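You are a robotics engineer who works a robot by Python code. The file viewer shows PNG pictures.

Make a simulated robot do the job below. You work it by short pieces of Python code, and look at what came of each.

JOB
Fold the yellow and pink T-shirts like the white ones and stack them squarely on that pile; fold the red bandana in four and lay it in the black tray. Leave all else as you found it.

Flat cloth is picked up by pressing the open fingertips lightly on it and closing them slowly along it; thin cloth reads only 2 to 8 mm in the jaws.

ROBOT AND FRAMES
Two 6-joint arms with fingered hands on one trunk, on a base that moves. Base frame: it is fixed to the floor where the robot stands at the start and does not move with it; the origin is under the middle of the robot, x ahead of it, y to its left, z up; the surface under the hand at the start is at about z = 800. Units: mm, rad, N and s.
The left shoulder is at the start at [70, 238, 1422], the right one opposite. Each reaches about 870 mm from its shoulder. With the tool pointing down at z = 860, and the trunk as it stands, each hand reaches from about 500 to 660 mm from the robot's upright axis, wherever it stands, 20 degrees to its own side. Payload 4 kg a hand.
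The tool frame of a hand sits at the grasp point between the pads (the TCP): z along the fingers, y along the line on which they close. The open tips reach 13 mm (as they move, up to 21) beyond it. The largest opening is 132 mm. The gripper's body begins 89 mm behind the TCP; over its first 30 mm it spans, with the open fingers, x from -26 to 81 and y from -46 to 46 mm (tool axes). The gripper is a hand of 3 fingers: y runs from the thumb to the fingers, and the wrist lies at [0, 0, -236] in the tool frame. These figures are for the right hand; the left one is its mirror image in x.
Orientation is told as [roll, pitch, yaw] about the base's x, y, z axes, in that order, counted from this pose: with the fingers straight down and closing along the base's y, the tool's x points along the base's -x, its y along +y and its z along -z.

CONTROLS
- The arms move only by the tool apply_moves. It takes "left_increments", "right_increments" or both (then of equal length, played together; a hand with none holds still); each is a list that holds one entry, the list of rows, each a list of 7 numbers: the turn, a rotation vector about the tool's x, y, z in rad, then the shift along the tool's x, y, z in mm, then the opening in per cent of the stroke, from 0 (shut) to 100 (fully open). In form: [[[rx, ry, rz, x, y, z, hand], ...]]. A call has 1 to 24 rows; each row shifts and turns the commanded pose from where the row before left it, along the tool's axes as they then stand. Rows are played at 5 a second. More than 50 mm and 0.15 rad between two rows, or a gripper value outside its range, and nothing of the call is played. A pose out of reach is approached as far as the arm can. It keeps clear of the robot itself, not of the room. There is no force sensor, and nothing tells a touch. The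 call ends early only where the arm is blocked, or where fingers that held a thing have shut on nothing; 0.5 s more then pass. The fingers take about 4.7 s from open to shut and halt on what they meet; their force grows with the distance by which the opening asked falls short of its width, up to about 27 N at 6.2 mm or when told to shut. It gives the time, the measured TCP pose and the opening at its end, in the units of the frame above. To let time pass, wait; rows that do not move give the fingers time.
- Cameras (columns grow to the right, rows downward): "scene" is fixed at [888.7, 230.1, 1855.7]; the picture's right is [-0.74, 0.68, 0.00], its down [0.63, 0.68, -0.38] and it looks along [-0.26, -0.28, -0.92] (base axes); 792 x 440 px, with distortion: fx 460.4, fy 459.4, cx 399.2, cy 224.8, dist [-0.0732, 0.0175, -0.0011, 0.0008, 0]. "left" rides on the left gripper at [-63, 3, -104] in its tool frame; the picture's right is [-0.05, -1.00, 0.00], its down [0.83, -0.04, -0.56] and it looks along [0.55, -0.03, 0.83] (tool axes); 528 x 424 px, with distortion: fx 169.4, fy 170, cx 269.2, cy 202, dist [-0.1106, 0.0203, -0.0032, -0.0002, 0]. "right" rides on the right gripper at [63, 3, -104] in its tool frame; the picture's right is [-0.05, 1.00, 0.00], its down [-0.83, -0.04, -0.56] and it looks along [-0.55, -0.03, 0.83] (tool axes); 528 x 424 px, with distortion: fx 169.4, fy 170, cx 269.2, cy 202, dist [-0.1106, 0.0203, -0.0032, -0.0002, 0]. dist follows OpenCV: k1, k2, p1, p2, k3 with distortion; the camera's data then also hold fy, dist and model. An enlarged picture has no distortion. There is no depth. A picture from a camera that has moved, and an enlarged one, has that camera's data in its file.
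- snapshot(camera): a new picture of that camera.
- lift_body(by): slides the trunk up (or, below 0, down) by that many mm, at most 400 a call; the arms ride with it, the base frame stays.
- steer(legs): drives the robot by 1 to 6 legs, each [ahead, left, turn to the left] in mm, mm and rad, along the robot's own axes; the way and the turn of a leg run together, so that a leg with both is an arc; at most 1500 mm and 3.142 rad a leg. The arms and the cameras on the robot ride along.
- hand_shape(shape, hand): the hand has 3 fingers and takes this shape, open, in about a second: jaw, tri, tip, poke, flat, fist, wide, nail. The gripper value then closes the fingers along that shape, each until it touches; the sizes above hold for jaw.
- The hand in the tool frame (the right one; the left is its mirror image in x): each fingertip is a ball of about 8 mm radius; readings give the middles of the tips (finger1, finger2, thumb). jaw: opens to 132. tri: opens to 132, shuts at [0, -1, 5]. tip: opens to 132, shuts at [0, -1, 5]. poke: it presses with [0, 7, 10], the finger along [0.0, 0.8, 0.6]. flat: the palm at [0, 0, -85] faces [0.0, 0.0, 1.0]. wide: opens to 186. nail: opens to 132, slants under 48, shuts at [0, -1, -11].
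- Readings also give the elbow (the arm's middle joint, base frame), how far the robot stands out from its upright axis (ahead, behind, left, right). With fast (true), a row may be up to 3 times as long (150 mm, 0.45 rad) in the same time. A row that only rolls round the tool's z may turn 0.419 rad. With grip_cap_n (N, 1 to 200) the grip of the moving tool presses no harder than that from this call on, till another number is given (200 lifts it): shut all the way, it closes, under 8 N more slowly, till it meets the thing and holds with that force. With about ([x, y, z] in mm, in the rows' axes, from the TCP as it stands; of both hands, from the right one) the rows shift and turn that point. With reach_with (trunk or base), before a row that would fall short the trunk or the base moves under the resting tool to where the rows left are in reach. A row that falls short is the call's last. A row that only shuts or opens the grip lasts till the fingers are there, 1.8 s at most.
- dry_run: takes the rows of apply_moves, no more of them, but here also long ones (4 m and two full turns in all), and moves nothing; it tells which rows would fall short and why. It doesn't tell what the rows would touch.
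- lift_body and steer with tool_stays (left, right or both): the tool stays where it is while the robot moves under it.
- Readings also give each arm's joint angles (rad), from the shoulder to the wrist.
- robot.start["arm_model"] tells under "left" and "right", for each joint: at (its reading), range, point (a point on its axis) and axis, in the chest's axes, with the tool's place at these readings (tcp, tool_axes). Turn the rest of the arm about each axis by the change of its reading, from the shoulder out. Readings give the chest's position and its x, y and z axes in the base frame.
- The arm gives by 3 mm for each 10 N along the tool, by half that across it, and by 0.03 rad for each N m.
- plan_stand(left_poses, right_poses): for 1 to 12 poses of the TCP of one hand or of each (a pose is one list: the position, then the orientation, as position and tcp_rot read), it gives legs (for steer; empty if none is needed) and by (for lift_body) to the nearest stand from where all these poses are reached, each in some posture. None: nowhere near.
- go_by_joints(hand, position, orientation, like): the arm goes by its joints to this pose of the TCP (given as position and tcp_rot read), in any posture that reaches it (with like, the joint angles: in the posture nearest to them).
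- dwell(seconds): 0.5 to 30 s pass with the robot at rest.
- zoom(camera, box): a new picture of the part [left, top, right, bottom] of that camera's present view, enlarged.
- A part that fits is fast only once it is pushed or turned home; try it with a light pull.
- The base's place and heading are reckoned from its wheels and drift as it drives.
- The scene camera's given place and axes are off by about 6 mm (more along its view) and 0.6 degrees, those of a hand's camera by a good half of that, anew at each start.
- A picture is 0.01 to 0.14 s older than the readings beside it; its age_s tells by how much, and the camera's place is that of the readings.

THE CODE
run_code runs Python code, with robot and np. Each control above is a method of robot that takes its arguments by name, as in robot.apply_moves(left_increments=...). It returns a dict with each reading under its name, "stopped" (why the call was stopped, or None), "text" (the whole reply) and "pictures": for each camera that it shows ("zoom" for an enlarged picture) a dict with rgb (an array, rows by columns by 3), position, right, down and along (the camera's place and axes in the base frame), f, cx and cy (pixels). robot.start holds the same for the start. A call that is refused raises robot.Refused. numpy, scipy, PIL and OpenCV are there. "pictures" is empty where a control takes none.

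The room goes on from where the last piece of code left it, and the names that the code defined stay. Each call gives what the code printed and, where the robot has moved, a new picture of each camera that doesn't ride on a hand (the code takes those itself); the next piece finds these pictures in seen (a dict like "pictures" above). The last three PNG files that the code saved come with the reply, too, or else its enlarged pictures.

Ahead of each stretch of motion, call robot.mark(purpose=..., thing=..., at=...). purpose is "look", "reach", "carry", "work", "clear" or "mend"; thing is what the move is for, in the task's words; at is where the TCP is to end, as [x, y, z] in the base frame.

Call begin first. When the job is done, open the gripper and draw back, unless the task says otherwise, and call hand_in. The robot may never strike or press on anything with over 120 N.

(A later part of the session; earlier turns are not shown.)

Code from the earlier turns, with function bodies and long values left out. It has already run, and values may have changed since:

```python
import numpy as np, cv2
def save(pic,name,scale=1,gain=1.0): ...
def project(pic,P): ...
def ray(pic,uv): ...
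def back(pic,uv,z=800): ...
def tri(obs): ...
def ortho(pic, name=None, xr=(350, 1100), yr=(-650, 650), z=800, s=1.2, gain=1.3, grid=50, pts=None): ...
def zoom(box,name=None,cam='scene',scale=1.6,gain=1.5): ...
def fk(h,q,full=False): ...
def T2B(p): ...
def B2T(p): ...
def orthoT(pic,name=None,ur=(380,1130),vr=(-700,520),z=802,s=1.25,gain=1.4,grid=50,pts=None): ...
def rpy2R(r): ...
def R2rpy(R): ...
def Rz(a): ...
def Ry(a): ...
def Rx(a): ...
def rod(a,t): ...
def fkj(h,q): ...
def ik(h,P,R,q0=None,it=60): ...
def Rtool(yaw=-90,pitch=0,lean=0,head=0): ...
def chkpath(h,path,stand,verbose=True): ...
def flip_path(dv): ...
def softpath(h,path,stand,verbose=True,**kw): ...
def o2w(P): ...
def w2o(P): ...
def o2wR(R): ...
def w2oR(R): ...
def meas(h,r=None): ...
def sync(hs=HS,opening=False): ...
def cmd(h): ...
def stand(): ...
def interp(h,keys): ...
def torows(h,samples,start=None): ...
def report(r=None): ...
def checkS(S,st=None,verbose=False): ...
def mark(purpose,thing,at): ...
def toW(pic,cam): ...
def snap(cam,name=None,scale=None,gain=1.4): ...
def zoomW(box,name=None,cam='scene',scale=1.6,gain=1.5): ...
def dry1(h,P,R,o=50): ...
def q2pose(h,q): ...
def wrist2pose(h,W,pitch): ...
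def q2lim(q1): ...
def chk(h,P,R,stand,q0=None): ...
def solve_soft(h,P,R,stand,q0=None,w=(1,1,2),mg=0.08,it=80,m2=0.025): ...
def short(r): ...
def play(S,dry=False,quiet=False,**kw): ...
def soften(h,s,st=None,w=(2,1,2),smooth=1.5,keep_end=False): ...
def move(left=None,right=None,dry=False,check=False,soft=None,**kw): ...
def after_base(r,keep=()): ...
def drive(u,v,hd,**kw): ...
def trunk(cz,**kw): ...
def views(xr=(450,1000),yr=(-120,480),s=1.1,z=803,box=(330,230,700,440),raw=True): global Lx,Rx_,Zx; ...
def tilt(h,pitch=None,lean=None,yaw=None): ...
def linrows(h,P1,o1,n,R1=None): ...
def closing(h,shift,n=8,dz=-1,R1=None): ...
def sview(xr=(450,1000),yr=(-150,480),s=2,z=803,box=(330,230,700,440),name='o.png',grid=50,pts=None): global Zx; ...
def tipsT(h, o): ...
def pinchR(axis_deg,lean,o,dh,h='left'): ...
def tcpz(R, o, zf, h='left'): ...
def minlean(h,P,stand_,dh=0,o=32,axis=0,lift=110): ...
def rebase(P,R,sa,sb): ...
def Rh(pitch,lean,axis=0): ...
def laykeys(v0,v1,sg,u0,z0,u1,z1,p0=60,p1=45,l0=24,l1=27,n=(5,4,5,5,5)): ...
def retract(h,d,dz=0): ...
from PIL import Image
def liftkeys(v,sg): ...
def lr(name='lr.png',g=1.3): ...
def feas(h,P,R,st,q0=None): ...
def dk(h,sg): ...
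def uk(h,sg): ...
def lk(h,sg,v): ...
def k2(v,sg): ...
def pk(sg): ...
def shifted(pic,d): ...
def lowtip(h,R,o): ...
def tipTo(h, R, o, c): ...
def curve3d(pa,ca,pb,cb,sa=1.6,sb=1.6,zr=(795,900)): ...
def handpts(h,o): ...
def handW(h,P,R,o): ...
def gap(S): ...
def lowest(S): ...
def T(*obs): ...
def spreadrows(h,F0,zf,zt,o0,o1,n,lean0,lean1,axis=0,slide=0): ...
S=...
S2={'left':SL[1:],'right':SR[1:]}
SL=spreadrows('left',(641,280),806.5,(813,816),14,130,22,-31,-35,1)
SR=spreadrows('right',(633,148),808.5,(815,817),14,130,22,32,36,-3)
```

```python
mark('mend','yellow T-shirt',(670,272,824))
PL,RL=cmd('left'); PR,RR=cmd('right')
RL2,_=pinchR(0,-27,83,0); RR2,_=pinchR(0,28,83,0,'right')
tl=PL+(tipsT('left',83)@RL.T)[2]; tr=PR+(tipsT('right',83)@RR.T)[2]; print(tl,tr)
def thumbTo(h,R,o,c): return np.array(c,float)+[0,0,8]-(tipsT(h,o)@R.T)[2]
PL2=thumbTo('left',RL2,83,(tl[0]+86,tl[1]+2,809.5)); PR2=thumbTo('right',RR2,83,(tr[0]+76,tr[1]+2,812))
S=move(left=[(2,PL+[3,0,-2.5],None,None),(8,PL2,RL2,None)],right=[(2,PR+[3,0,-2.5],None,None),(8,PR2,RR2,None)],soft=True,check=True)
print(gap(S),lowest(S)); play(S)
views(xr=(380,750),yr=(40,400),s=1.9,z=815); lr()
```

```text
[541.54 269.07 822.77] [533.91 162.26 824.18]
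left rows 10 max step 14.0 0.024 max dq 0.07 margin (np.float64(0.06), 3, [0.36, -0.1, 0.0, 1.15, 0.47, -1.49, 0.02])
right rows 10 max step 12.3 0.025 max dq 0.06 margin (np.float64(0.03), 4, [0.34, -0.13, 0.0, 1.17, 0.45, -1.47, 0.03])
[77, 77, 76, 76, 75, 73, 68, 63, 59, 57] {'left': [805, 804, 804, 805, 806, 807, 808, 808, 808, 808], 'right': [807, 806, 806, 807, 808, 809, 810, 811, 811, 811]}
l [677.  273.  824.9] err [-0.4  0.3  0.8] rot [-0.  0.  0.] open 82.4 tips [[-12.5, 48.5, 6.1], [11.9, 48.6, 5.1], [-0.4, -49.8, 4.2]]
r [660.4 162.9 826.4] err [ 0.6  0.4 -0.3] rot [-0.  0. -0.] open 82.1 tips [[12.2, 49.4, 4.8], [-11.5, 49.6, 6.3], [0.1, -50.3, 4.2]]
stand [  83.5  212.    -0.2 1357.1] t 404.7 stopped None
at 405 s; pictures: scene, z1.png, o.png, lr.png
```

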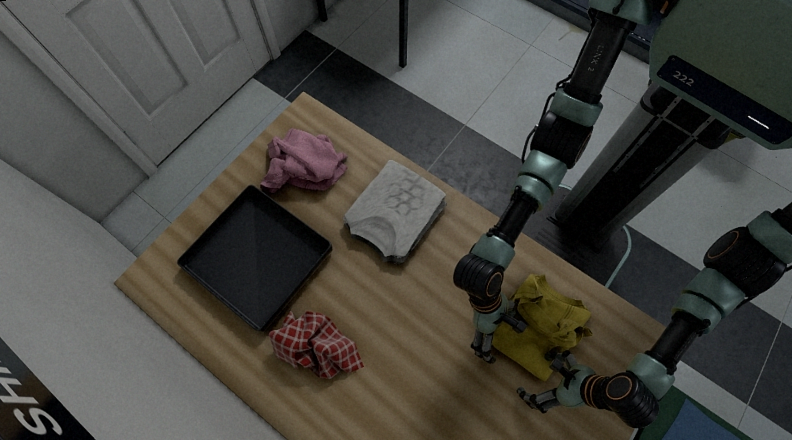

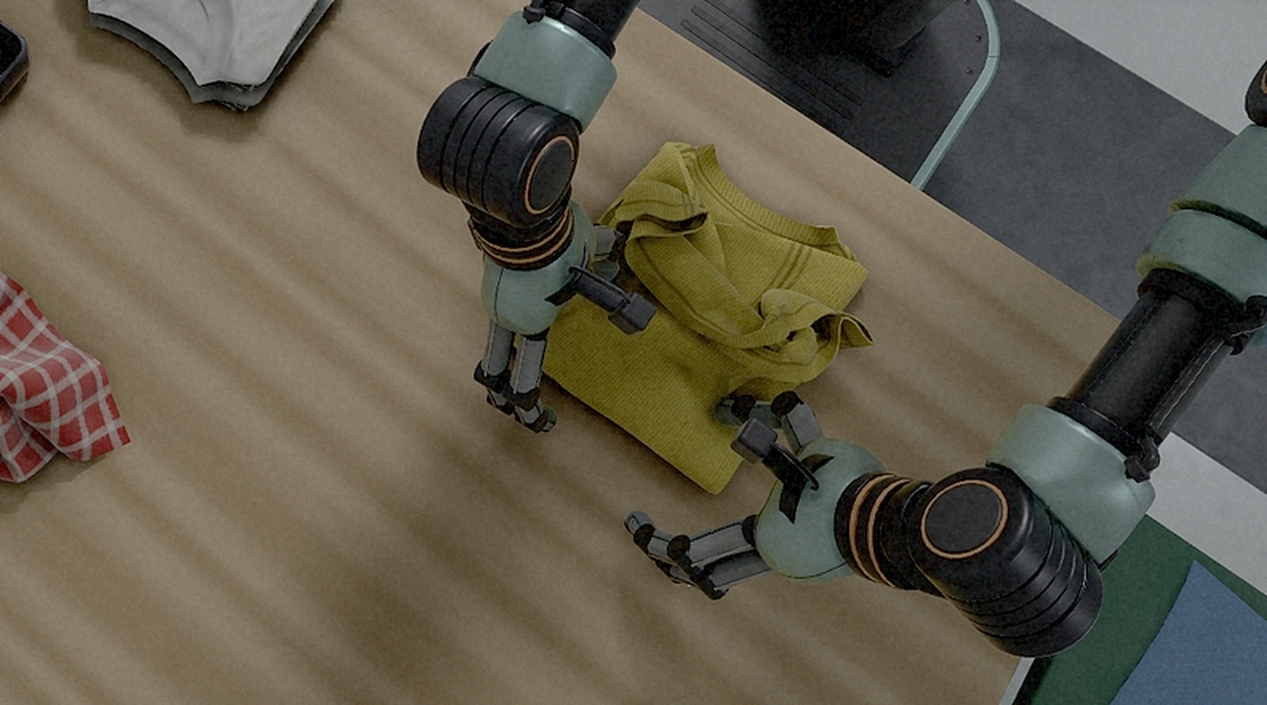

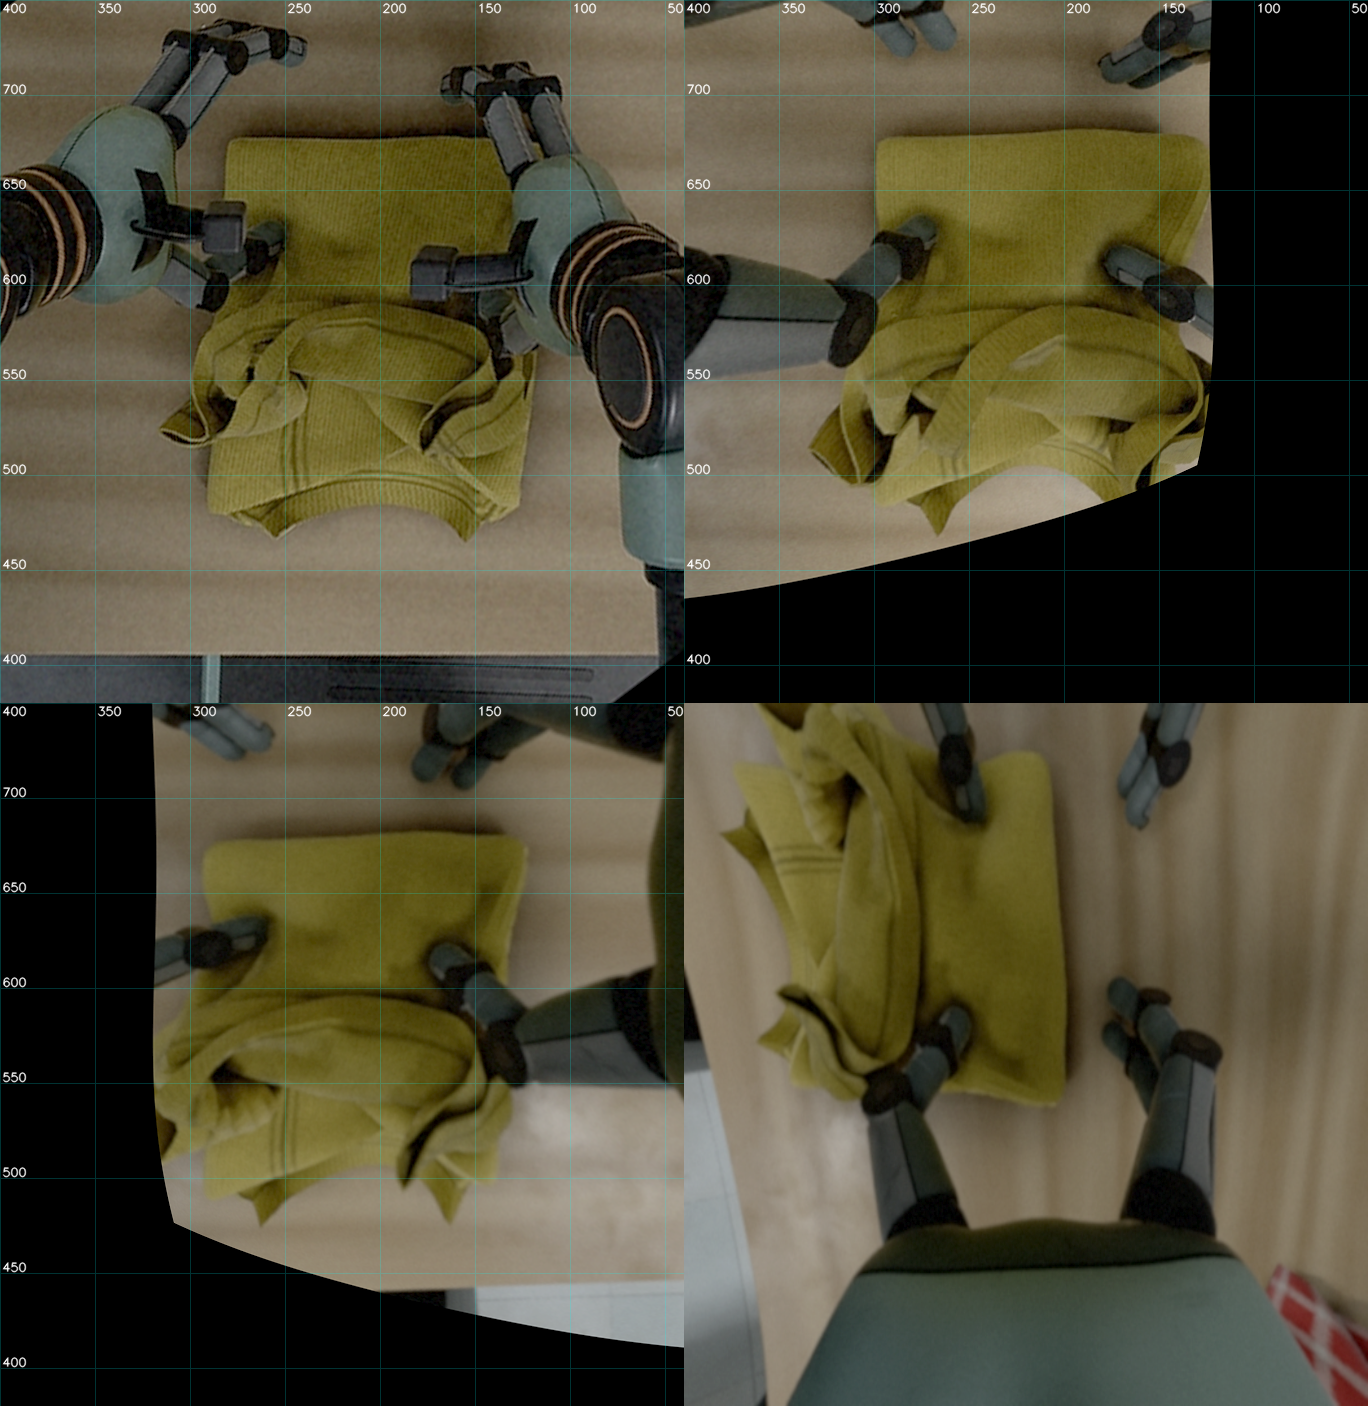

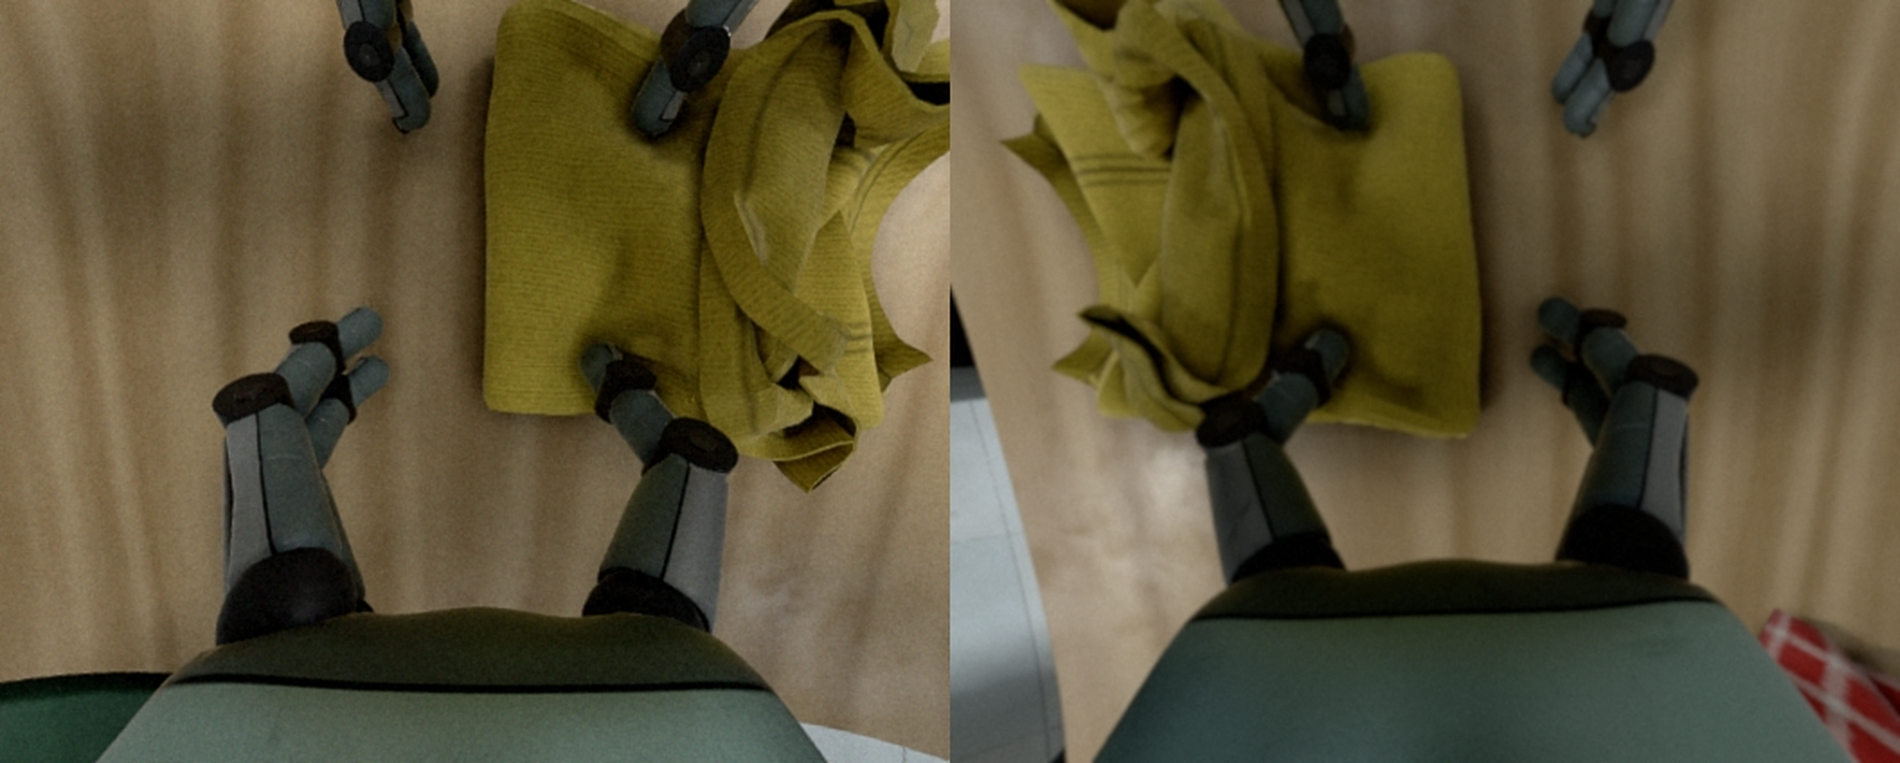

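```python
st=stand()
def fingerTo(h,R,o,c):
    Tt=tipsT(h,o)@R.T; f=Tt[np.argmin(Tt[:2,2])]; return np.array(c,float)+[0,0,8]-f
for p in (-10,-15,-20,-25,-30):
    for ax in (0,15):
        print(p,ax,[l for l in range(14,44,3) if feas('left',fingerTo('left',Rh(p,-l,ax),56,(612,255,818)),Rh(p,-l,ax),st)][:3],[l for l in range(14,44,3) if feas('left',fingerTo('left',Rh(p,-l,ax),56,(495,245,816)),Rh(p,-l,ax),st)][:3])
```

```text
-10 0 [35, 38, 41] []
-10 15 [38, 41] []
-15 0 [32, 35, 38] []
-15 15 [35, 38, 41] []
-20 0 [26, 29, 32] [41]
-20 15 [32, 35, 38] []
-25 0 [17, 20, 23] [41]
-25 15 [23, 26, 29] [41]
-30 0 [26, 29, 32] [41]
-30 15 [14, 17, 20] [38, 41]
at 405 s; pictures: none, as the robot has not moved
```

```python
RRh,_=pinchR(0,29,22,-1,'right'); PRh=thumbTo('right',RRh,22,(613,160,806.5)); print((PRh+tipsT('right',22)@RRh.T).round())
RLs=Rh(-21,-28,4); PLs=fingerTo('left',RLs,56,(622,258,816)); print(PLs,(PLs+tipsT('left',56)@RLs.T).round())
PL,RL=cmd('left'); PR,RR=cmd('right')
mark('mend','yellow T-shirt hem',PLs)
S=move(left=[(4,PL+[-8,2,38],Rh(-4,-28,1),56),(6,PLs+[8,6,30],RLs,56/1.32),(4,PLs,RLs,None)],right=[(4,PR+[-6,-1,28],None,48),(6,PRh+[0,0,28],RRh,22/1.32),(4,PRh,RRh,None)],soft=True,check=True)
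print(gap(S),lowest(S)); play(S)
views(xr=(380,750),yr=(40,400),s=1.9,z=815); lr()
```

```text
[[651. 171. 825.]
 [653. 150. 814.]
 [613. 160. 814.]]
[592.48 247.71 846.44] [[622. 258. 824.]
 [628. 237. 835.]
 [557. 244. 857.]]
left rows 14 max step 16.0 0.067 max dq 0.06 margin (np.float64(0.06), 13, [0.58, -0.15, 0.0, 0.86, 0.42, -1.7, 0.27])
right rows 14 max step 9.6 0.026 max dq 0.05 margin (np.float64(0.03), 6, [0.4, -0.14, 0.0, 1.18, 0.42, -1.47, -0.01])
[58, 61, 65, 68, 70, 70, 66, 63, 60, 58, 57, 56, 55, 54] {'left': [816, 826, 835, 841, 843, 844, 844, 845, 846, 846, 842, 832, 822, 816], 'right': [817, 827, 836, 839, 839, 838, 838, 836, 835, 833, 828, 819, 810, 805]}
l [591.9 248.5 845.9] err [-0.6  0.8 -0.5] rot [ 0. -0. -0.] open 55.6 tips [[-12.2, 36.3, 4.5], [12.4, 35.4, 4.8], [-0.5, -37.4, 3.9]]
r [633.1 158.6 824.1] err [1.2 0.4 3.4] rot [ 0. -0.  0.] open 22.1 tips [[12.0, 18.5, 4.8], [-11.2, 18.2, 4.7], [0.7, -19.4, 4.1]]
stand [  83.5  212.    -0.2 1357.1] t 409.1 stopped None
at 409 s; pictures: scene, z1.png, o.png, lr.png
```

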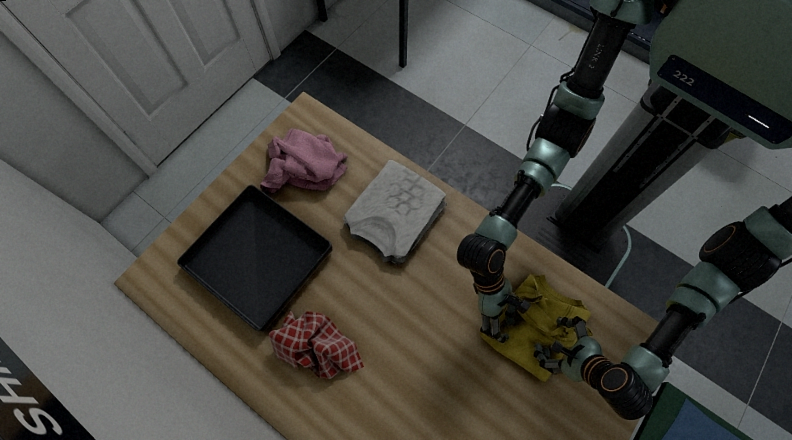

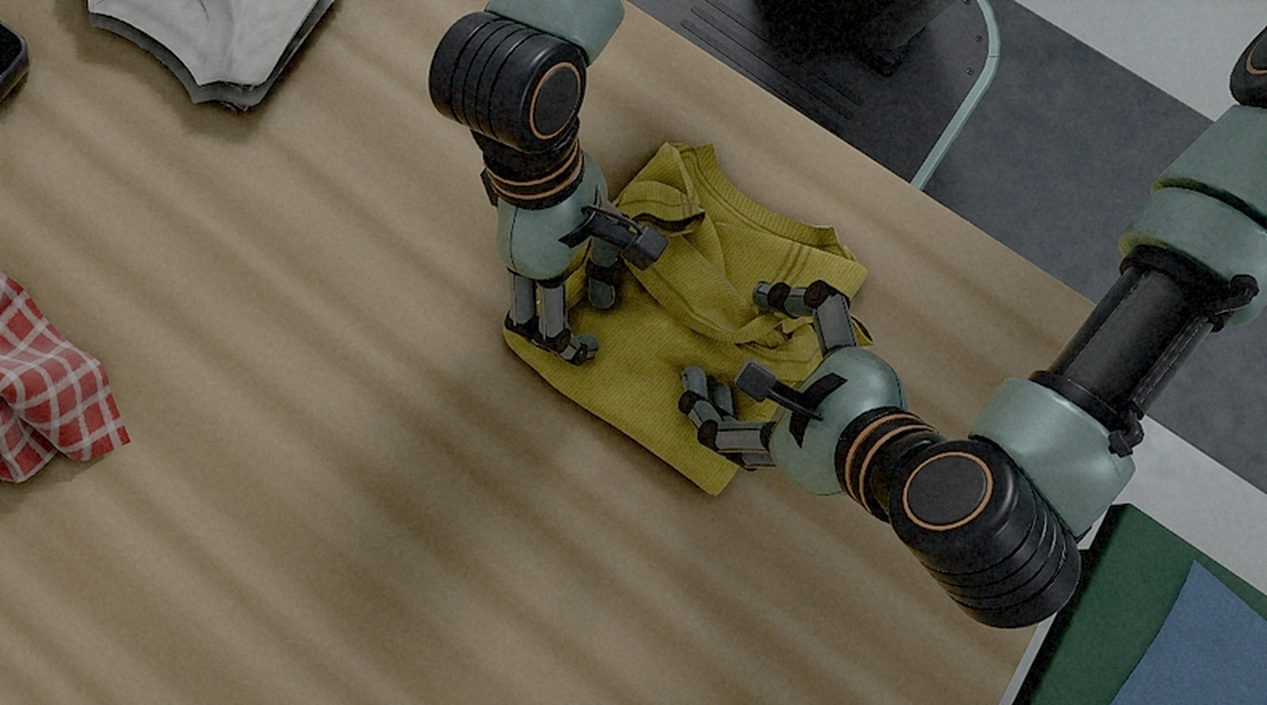

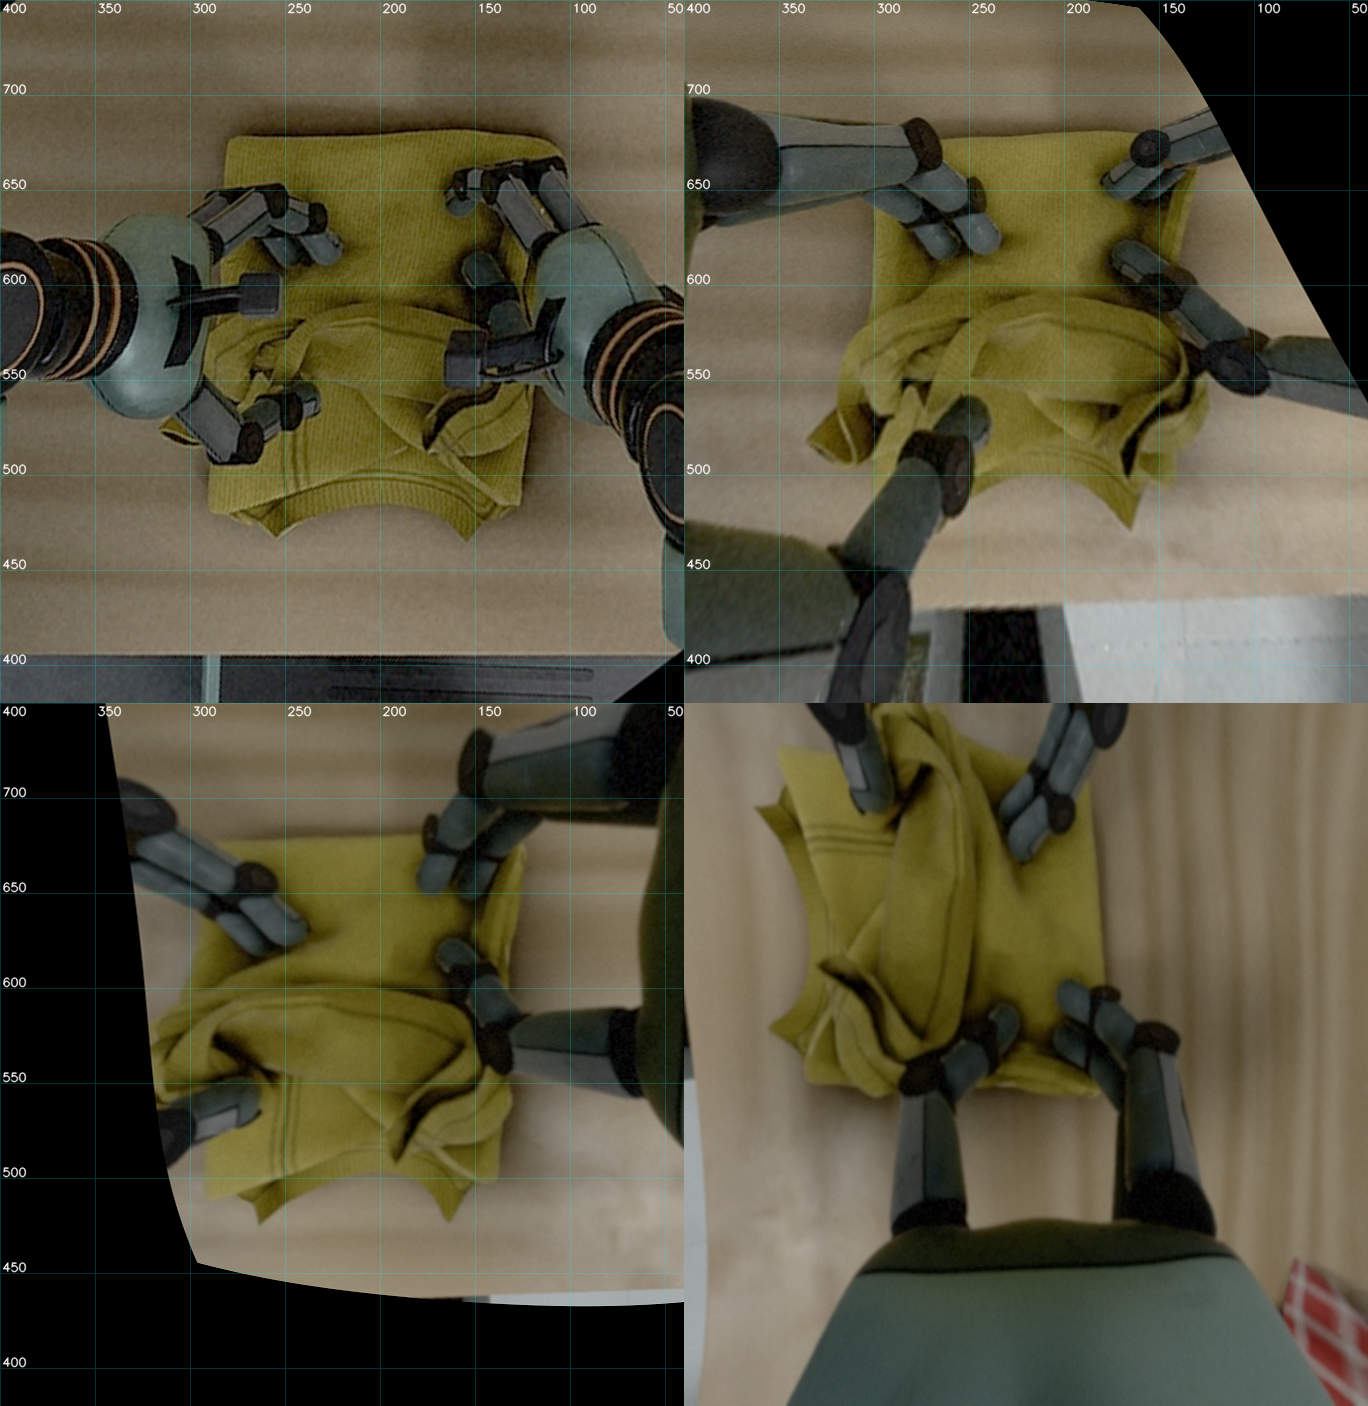

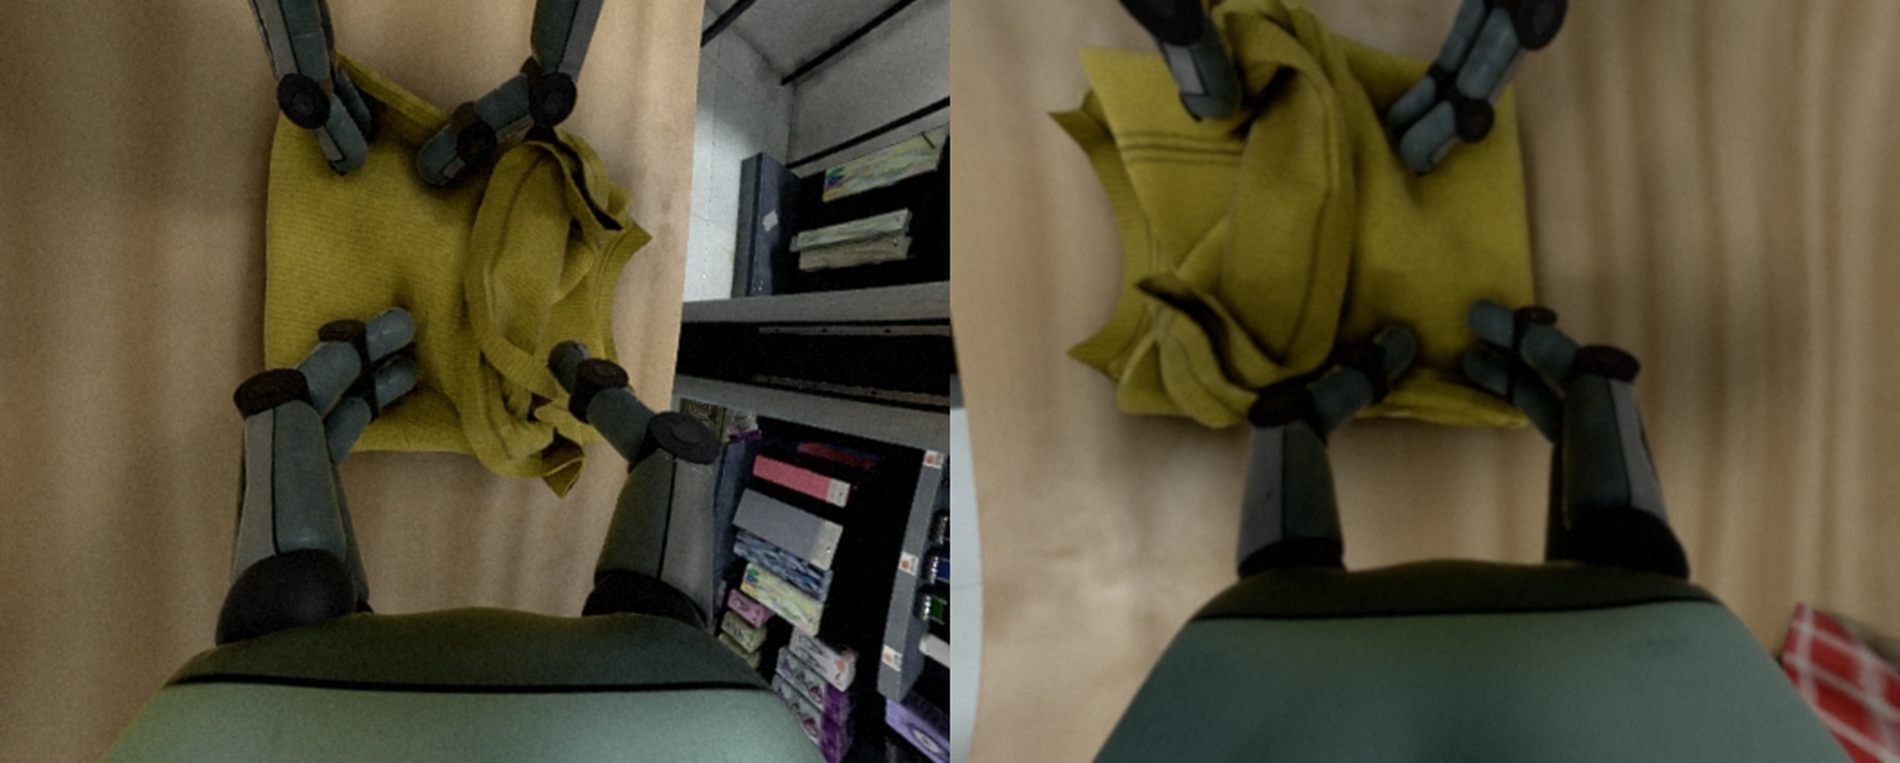

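```python
R1=Rh(-22,-36,4); R2=Rh(-24,-41,4)
S=move(left=[(5,fingerTo('left',R1,56,(570,259,817)),R1,None),(7,fingerTo('left',R2,56,(505,256,821)),R2,None)],soft=True,check=True)
print(gap(S),lowest(S)); play(S)
views(xr=(380,750),yr=(40,400),s=1.9,z=815); lr()
```

```text
left rows 12 max step 12.2 0.035 max dq 0.08 margin (np.float64(0.04), 4, [0.34, -0.12, 0.0, 1.18, 0.58, -1.77, 0.3])
[55, 58, 63, 69, 74, 79, 84, 88, 93, 98, 102, 105] {'left': [816, 816, 817, 817, 817, 818, 818, 819, 820, 820, 821, 821]}
l [477.4 248.  854.7] err [ 0.2 -0.4  0.3] rot [-0.  0.  0.] open 55.6 tips [[-12.2, 36.3, 4.5], [12.4, 35.4, 4.8], [-0.5, -37.4, 3.9]]
r [633.4 158.6 824.3] err [1.5 0.3 3.6] rot [ 0. -0.  0.] open 22.1 tips [[12.0, 18.5, 4.8], [-11.8, 19.7, 5.2], [0.7, -19.4, 4.1]]
stand [  83.5  212.    -0.2 1357.1] t 412.7 stopped None
at 413 s; pictures: scene, z1.png, o.png, lr.png
```

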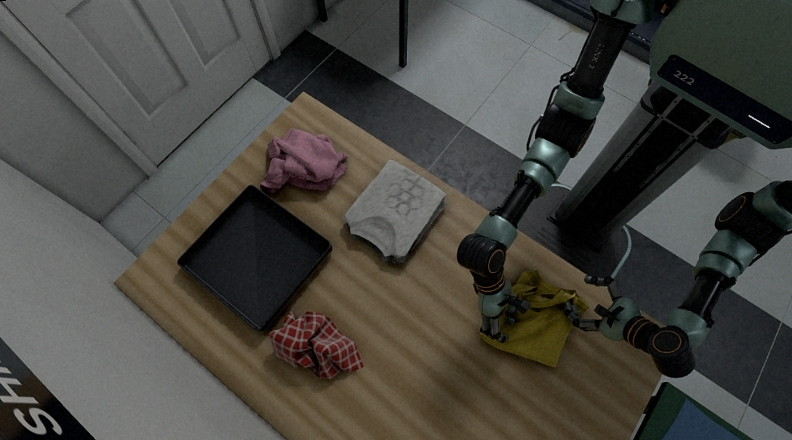

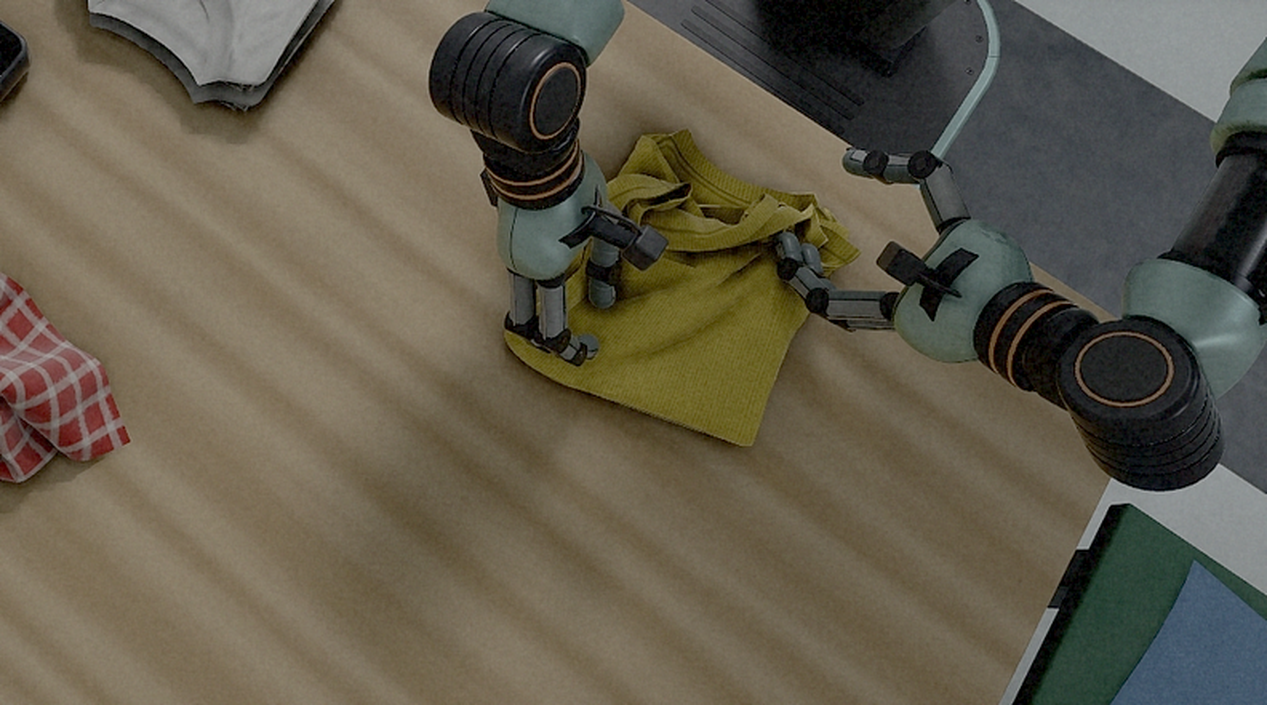

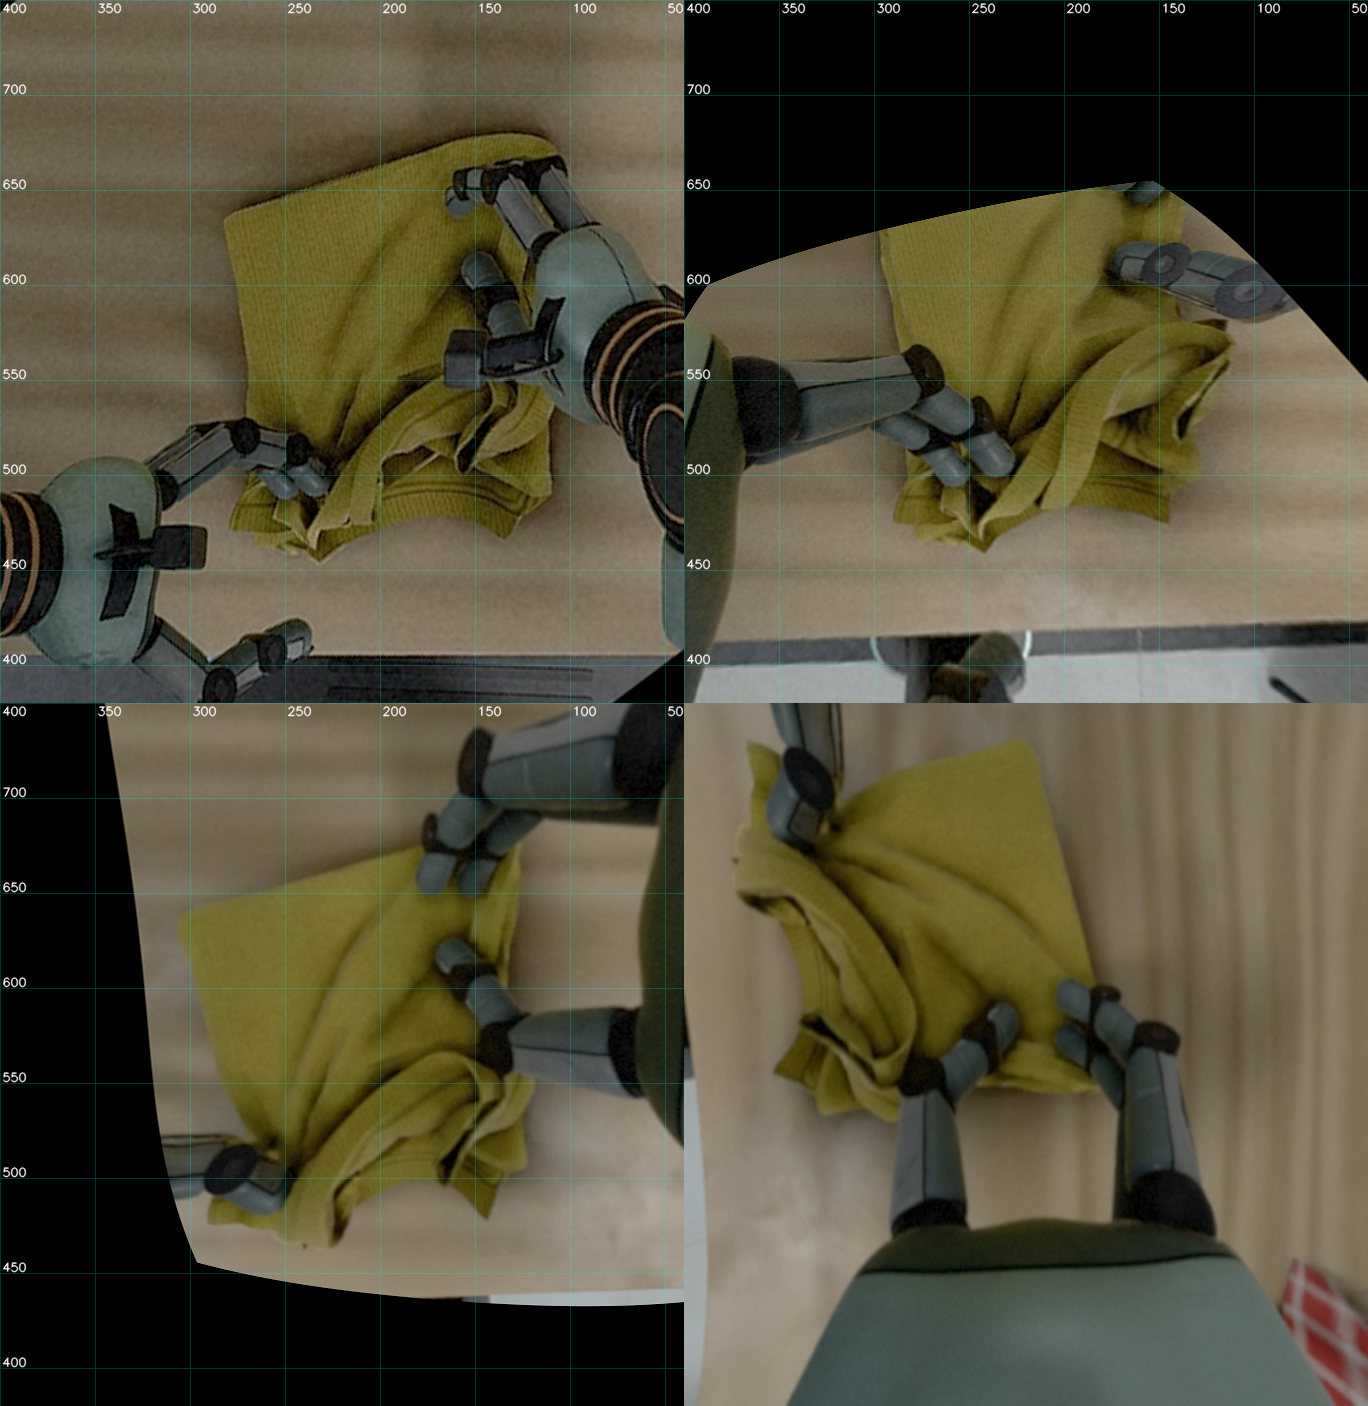

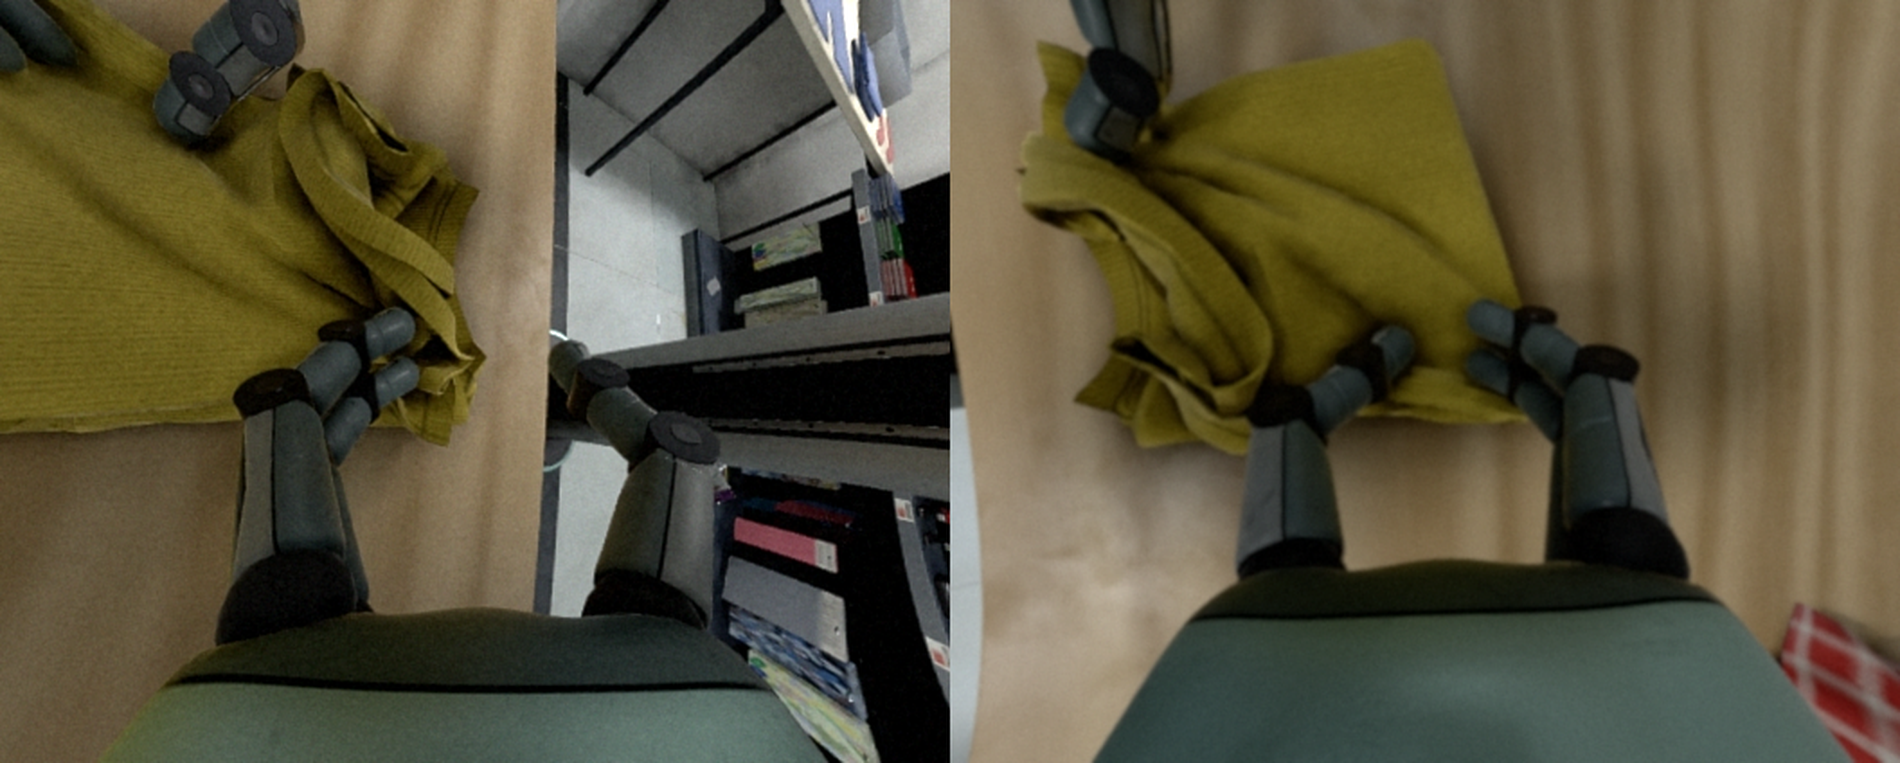

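```python
ZS=zoomW((490,255,610,345),'zs.png','scene'); ZL=zoomW((110,20,310,260),'zl.png','left'); ZR=zoomW((10,0,230,270),'zr.png','right')
```

```text
at 413 s; pictures: zs.png, zl.png, zr.png
```

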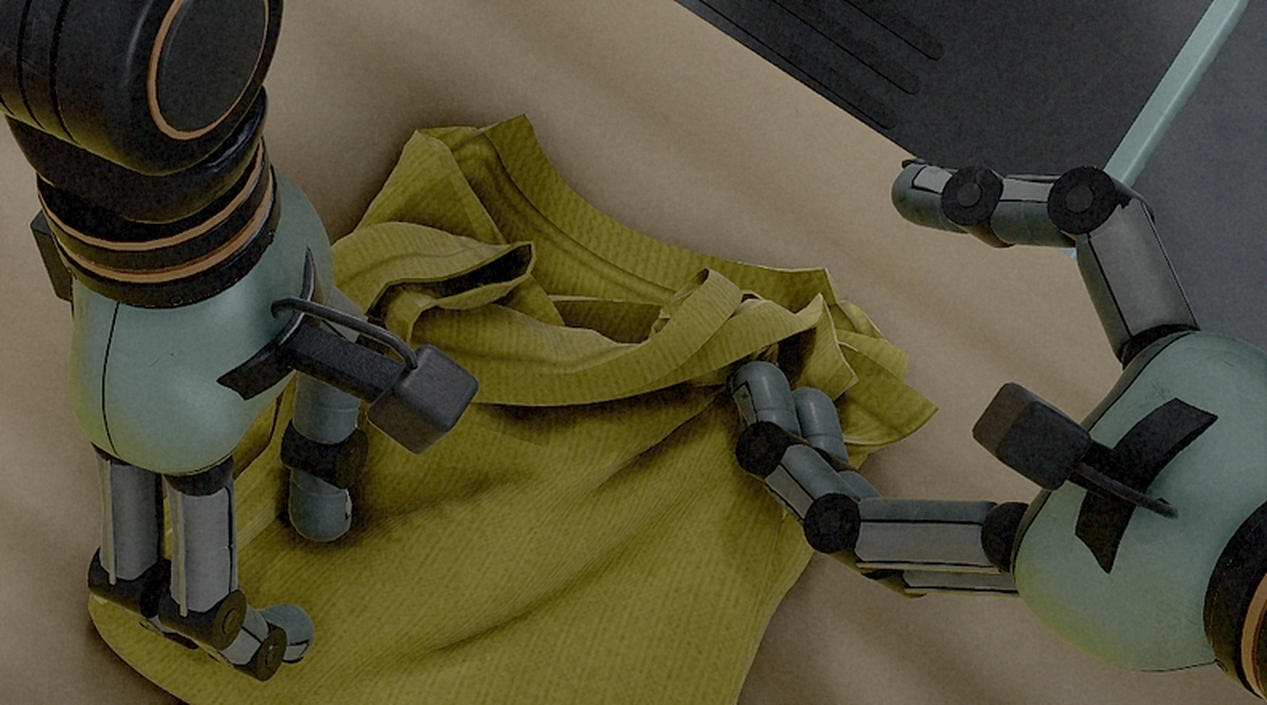

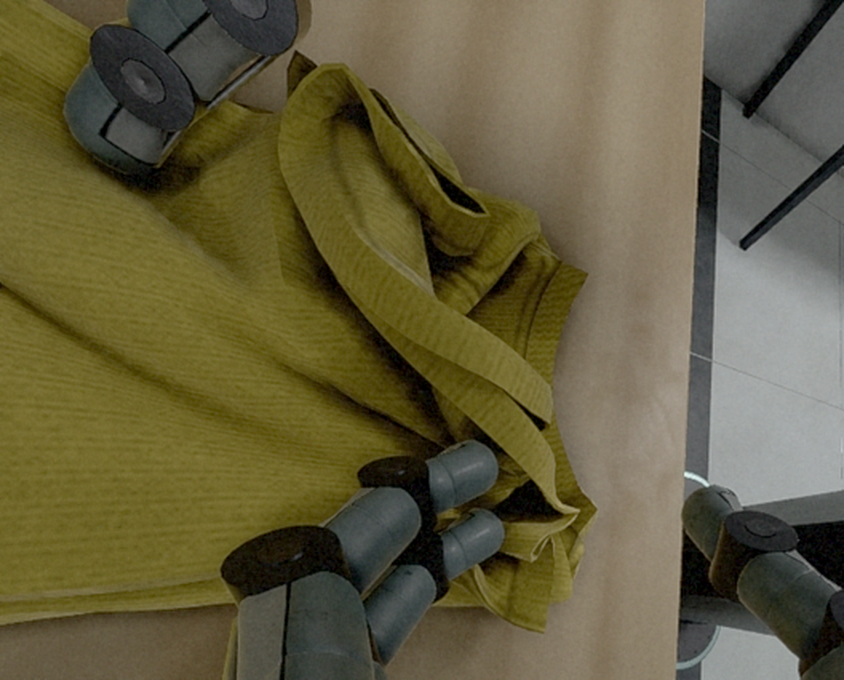

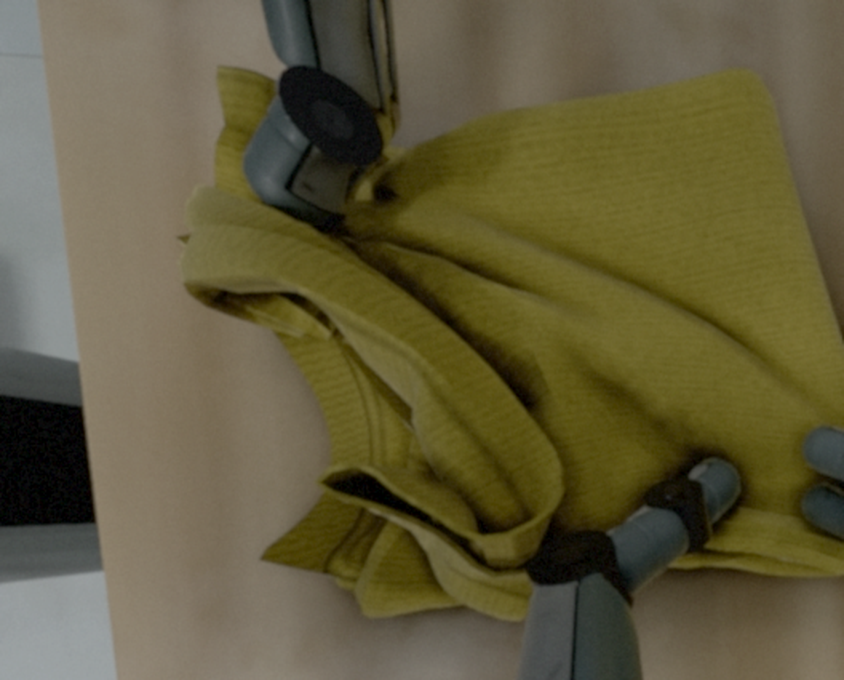

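```python
ZSo=shifted(ZS,(6,12,0))
print('front edge (scene/left)'); curve3d(ZL,[(290,190),(330,270),(380,335),(440,390),(500,450),(555,505)],ZSo,[(400,340),(430,385),(465,403),(560,405),(650,392),(720,365),(780,340),(822,320)],zr=(810,890))
print('front edge (right/left)'); curve3d(ZL,[(300,85),(280,130),(290,190),(330,270),(380,335),(440,390),(500,450)],ZR,[(520,565),(550,520),(563,480),(545,430),(490,365),(420,305),(340,245),(270,212),(205,188)],zr=(810,890))
print('back edge'); curve3d(ZSo,[(570,378),(650,350),(700,320),(742,297)],ZR,[(480,410),(440,380),(380,335),(320,285),(260,245),(195,225)],zr=(810,890))
T((ZSo,(532,243)),(ZL,(487,212)),(ZR,(322,482)))
T((ZSo,(525,115)),(ZL,(588,272)),(ZR,(262,558)))
T((ZSo,(827,270)),(ZL,(597,512)),(ZR,(178,238)))
T((ZSo,(938,408)),(ZL,(543,630)),(ZR,(218,68)))
T((ZSo,(822,295)),(ZL,(578,512)))
T((ZSo,(742,297)),(ZL,(551,421)))
```

```text
front edge (scene/left)
[563. 188. 850.] 0.0
[554. 199. 841.] 2.0
[541. 209. 836.] 0.2
[523. 225. 847.] 0.1
[505. 236. 843.] 0.1
[483. 248. 836.] 0.2
front edge (right/left)
[570. 149. 839.] 0.3
[573. 160. 834.] 0.5
[570. 173. 830.] 0.3
[553. 200. 844.] 0.2
[540. 212. 842.] 0.2
[523. 224. 845.] 0.5
[504. 234. 838.] 0.5
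back edge
[560. 192. 882.] 3.0
[519. 212. 830.] 0.1
[512. 216. 854.] 2.7
[492. 225. 838.] 8.6
[519. 165. 843.] [[-5.3, 1.1], [-0.2, 2.6], [-8.9, -2.4]]
[474. 145. 814.] [[-6.7, 0.8], [-0.4, 2.0], [-8.7, -2.3]]
[457. 244. 810.] [[-3.5, -3.5], [-1.0, 1.7], [-1.5, -3.0]]
[475. 291. 814.] [[-1.3, -3.7], [-1.6, 1.9], [0.8, -0.6]]
[470. 246. 824.] [[0.6, -0.7], [-0.6, -0.0]]
[493. 224. 844.] [[1.7, -3.3], [-3.4, 0.1]]
at 413 s; pictures: none, as the robot has not moved
```

```python
RLg=Rh(-4,-43,6); PLg=fingerTo('left',RLg,46,(507,257,815))
RRg,_=pinchR(-4,35,74,-8,'right'); PRg=fingerTo('right',RRg,74,(598,146,817))
print(feas('left',PLg,RLg,stand()),feas('right',PRg,RRg,stand()))
tl=PLg+tipsT('left',46)@RLg.T; tr=PRg+tipsT('right',74)@RRg.T; print(PLg.round(),PRg.round(),tl.round(),tr.round())
PR,RR=cmd('right')
S=move(left=[(10,PLg,RLg,46/1.32),(5,None,None,None)],right=[(4,PR+[-4,-1,36],None,30),(7,PRg+[4,0,42],RRg,74/1.32),(4,PRg,RRg,None)],soft=True,check=True)
print(gap(S),lowest(S))
def overlay(pic,pts,name,scale=1.6,gain=1.4):
    im=np.clip(255*(pic['rgb']/255.)**(1/gain),0,255).astype(np.uint8); im=cv2.resize(im,None,fx=scale,fy=scale,interpolation=cv2.INTER_CUBIC)
    for q in pts:
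        uv=project(pic,np.array(q,float))*scale; r=pic['f']*scale*8/np.linalg.norm(np.array(q)-pic['position'])
        cv2.circle(im,(int(uv[0]),int(uv[1])),int(r),(0,0,255),2)
    Image.fromarray(im).save(name)
overlay(ZSo,list(tl)+list(tr),'a.png'); overlay(ZR,list(tl)+list(tr),'b.png'); overlay(ZL,list(tl)+list(tr),'c.png')
```

```text
True True
[477. 249. 837.] [553. 156. 836.] [[507. 257. 823.]
 [510. 240. 839.]
 [446. 243. 837.]] [[599. 166. 839.]
 [598. 146. 825.]
 [508. 161. 833.]]
left rows 15 max step 2.4 0.05 max dq 0.04 margin (np.float64(0.04), 6, [-0.04, -0.12, 0.0, 1.63, 0.64, -1.62, 0.17])
right rows 15 max step 14.6 0.037 max dq 0.05 margin (np.float64(0.03), 2, [0.33, -0.13, 0.0, 1.26, 0.46, -1.45, -0.04])
[104, 104, 104, 103, 98, 91, 82, 75, 71, 69, 69, 67, 63, 62, 62] {'left': [821, 820, 820, 819, 818, 817, 816, 816, 815, 815, 815, 815, 815, 815, 815], 'right': [812, 822, 833, 840, 845, 850, 854, 856, 858, 859, 859, 853, 840, 825, 817]}
at 413 s; pictures: a.png, b.png, c.png
```

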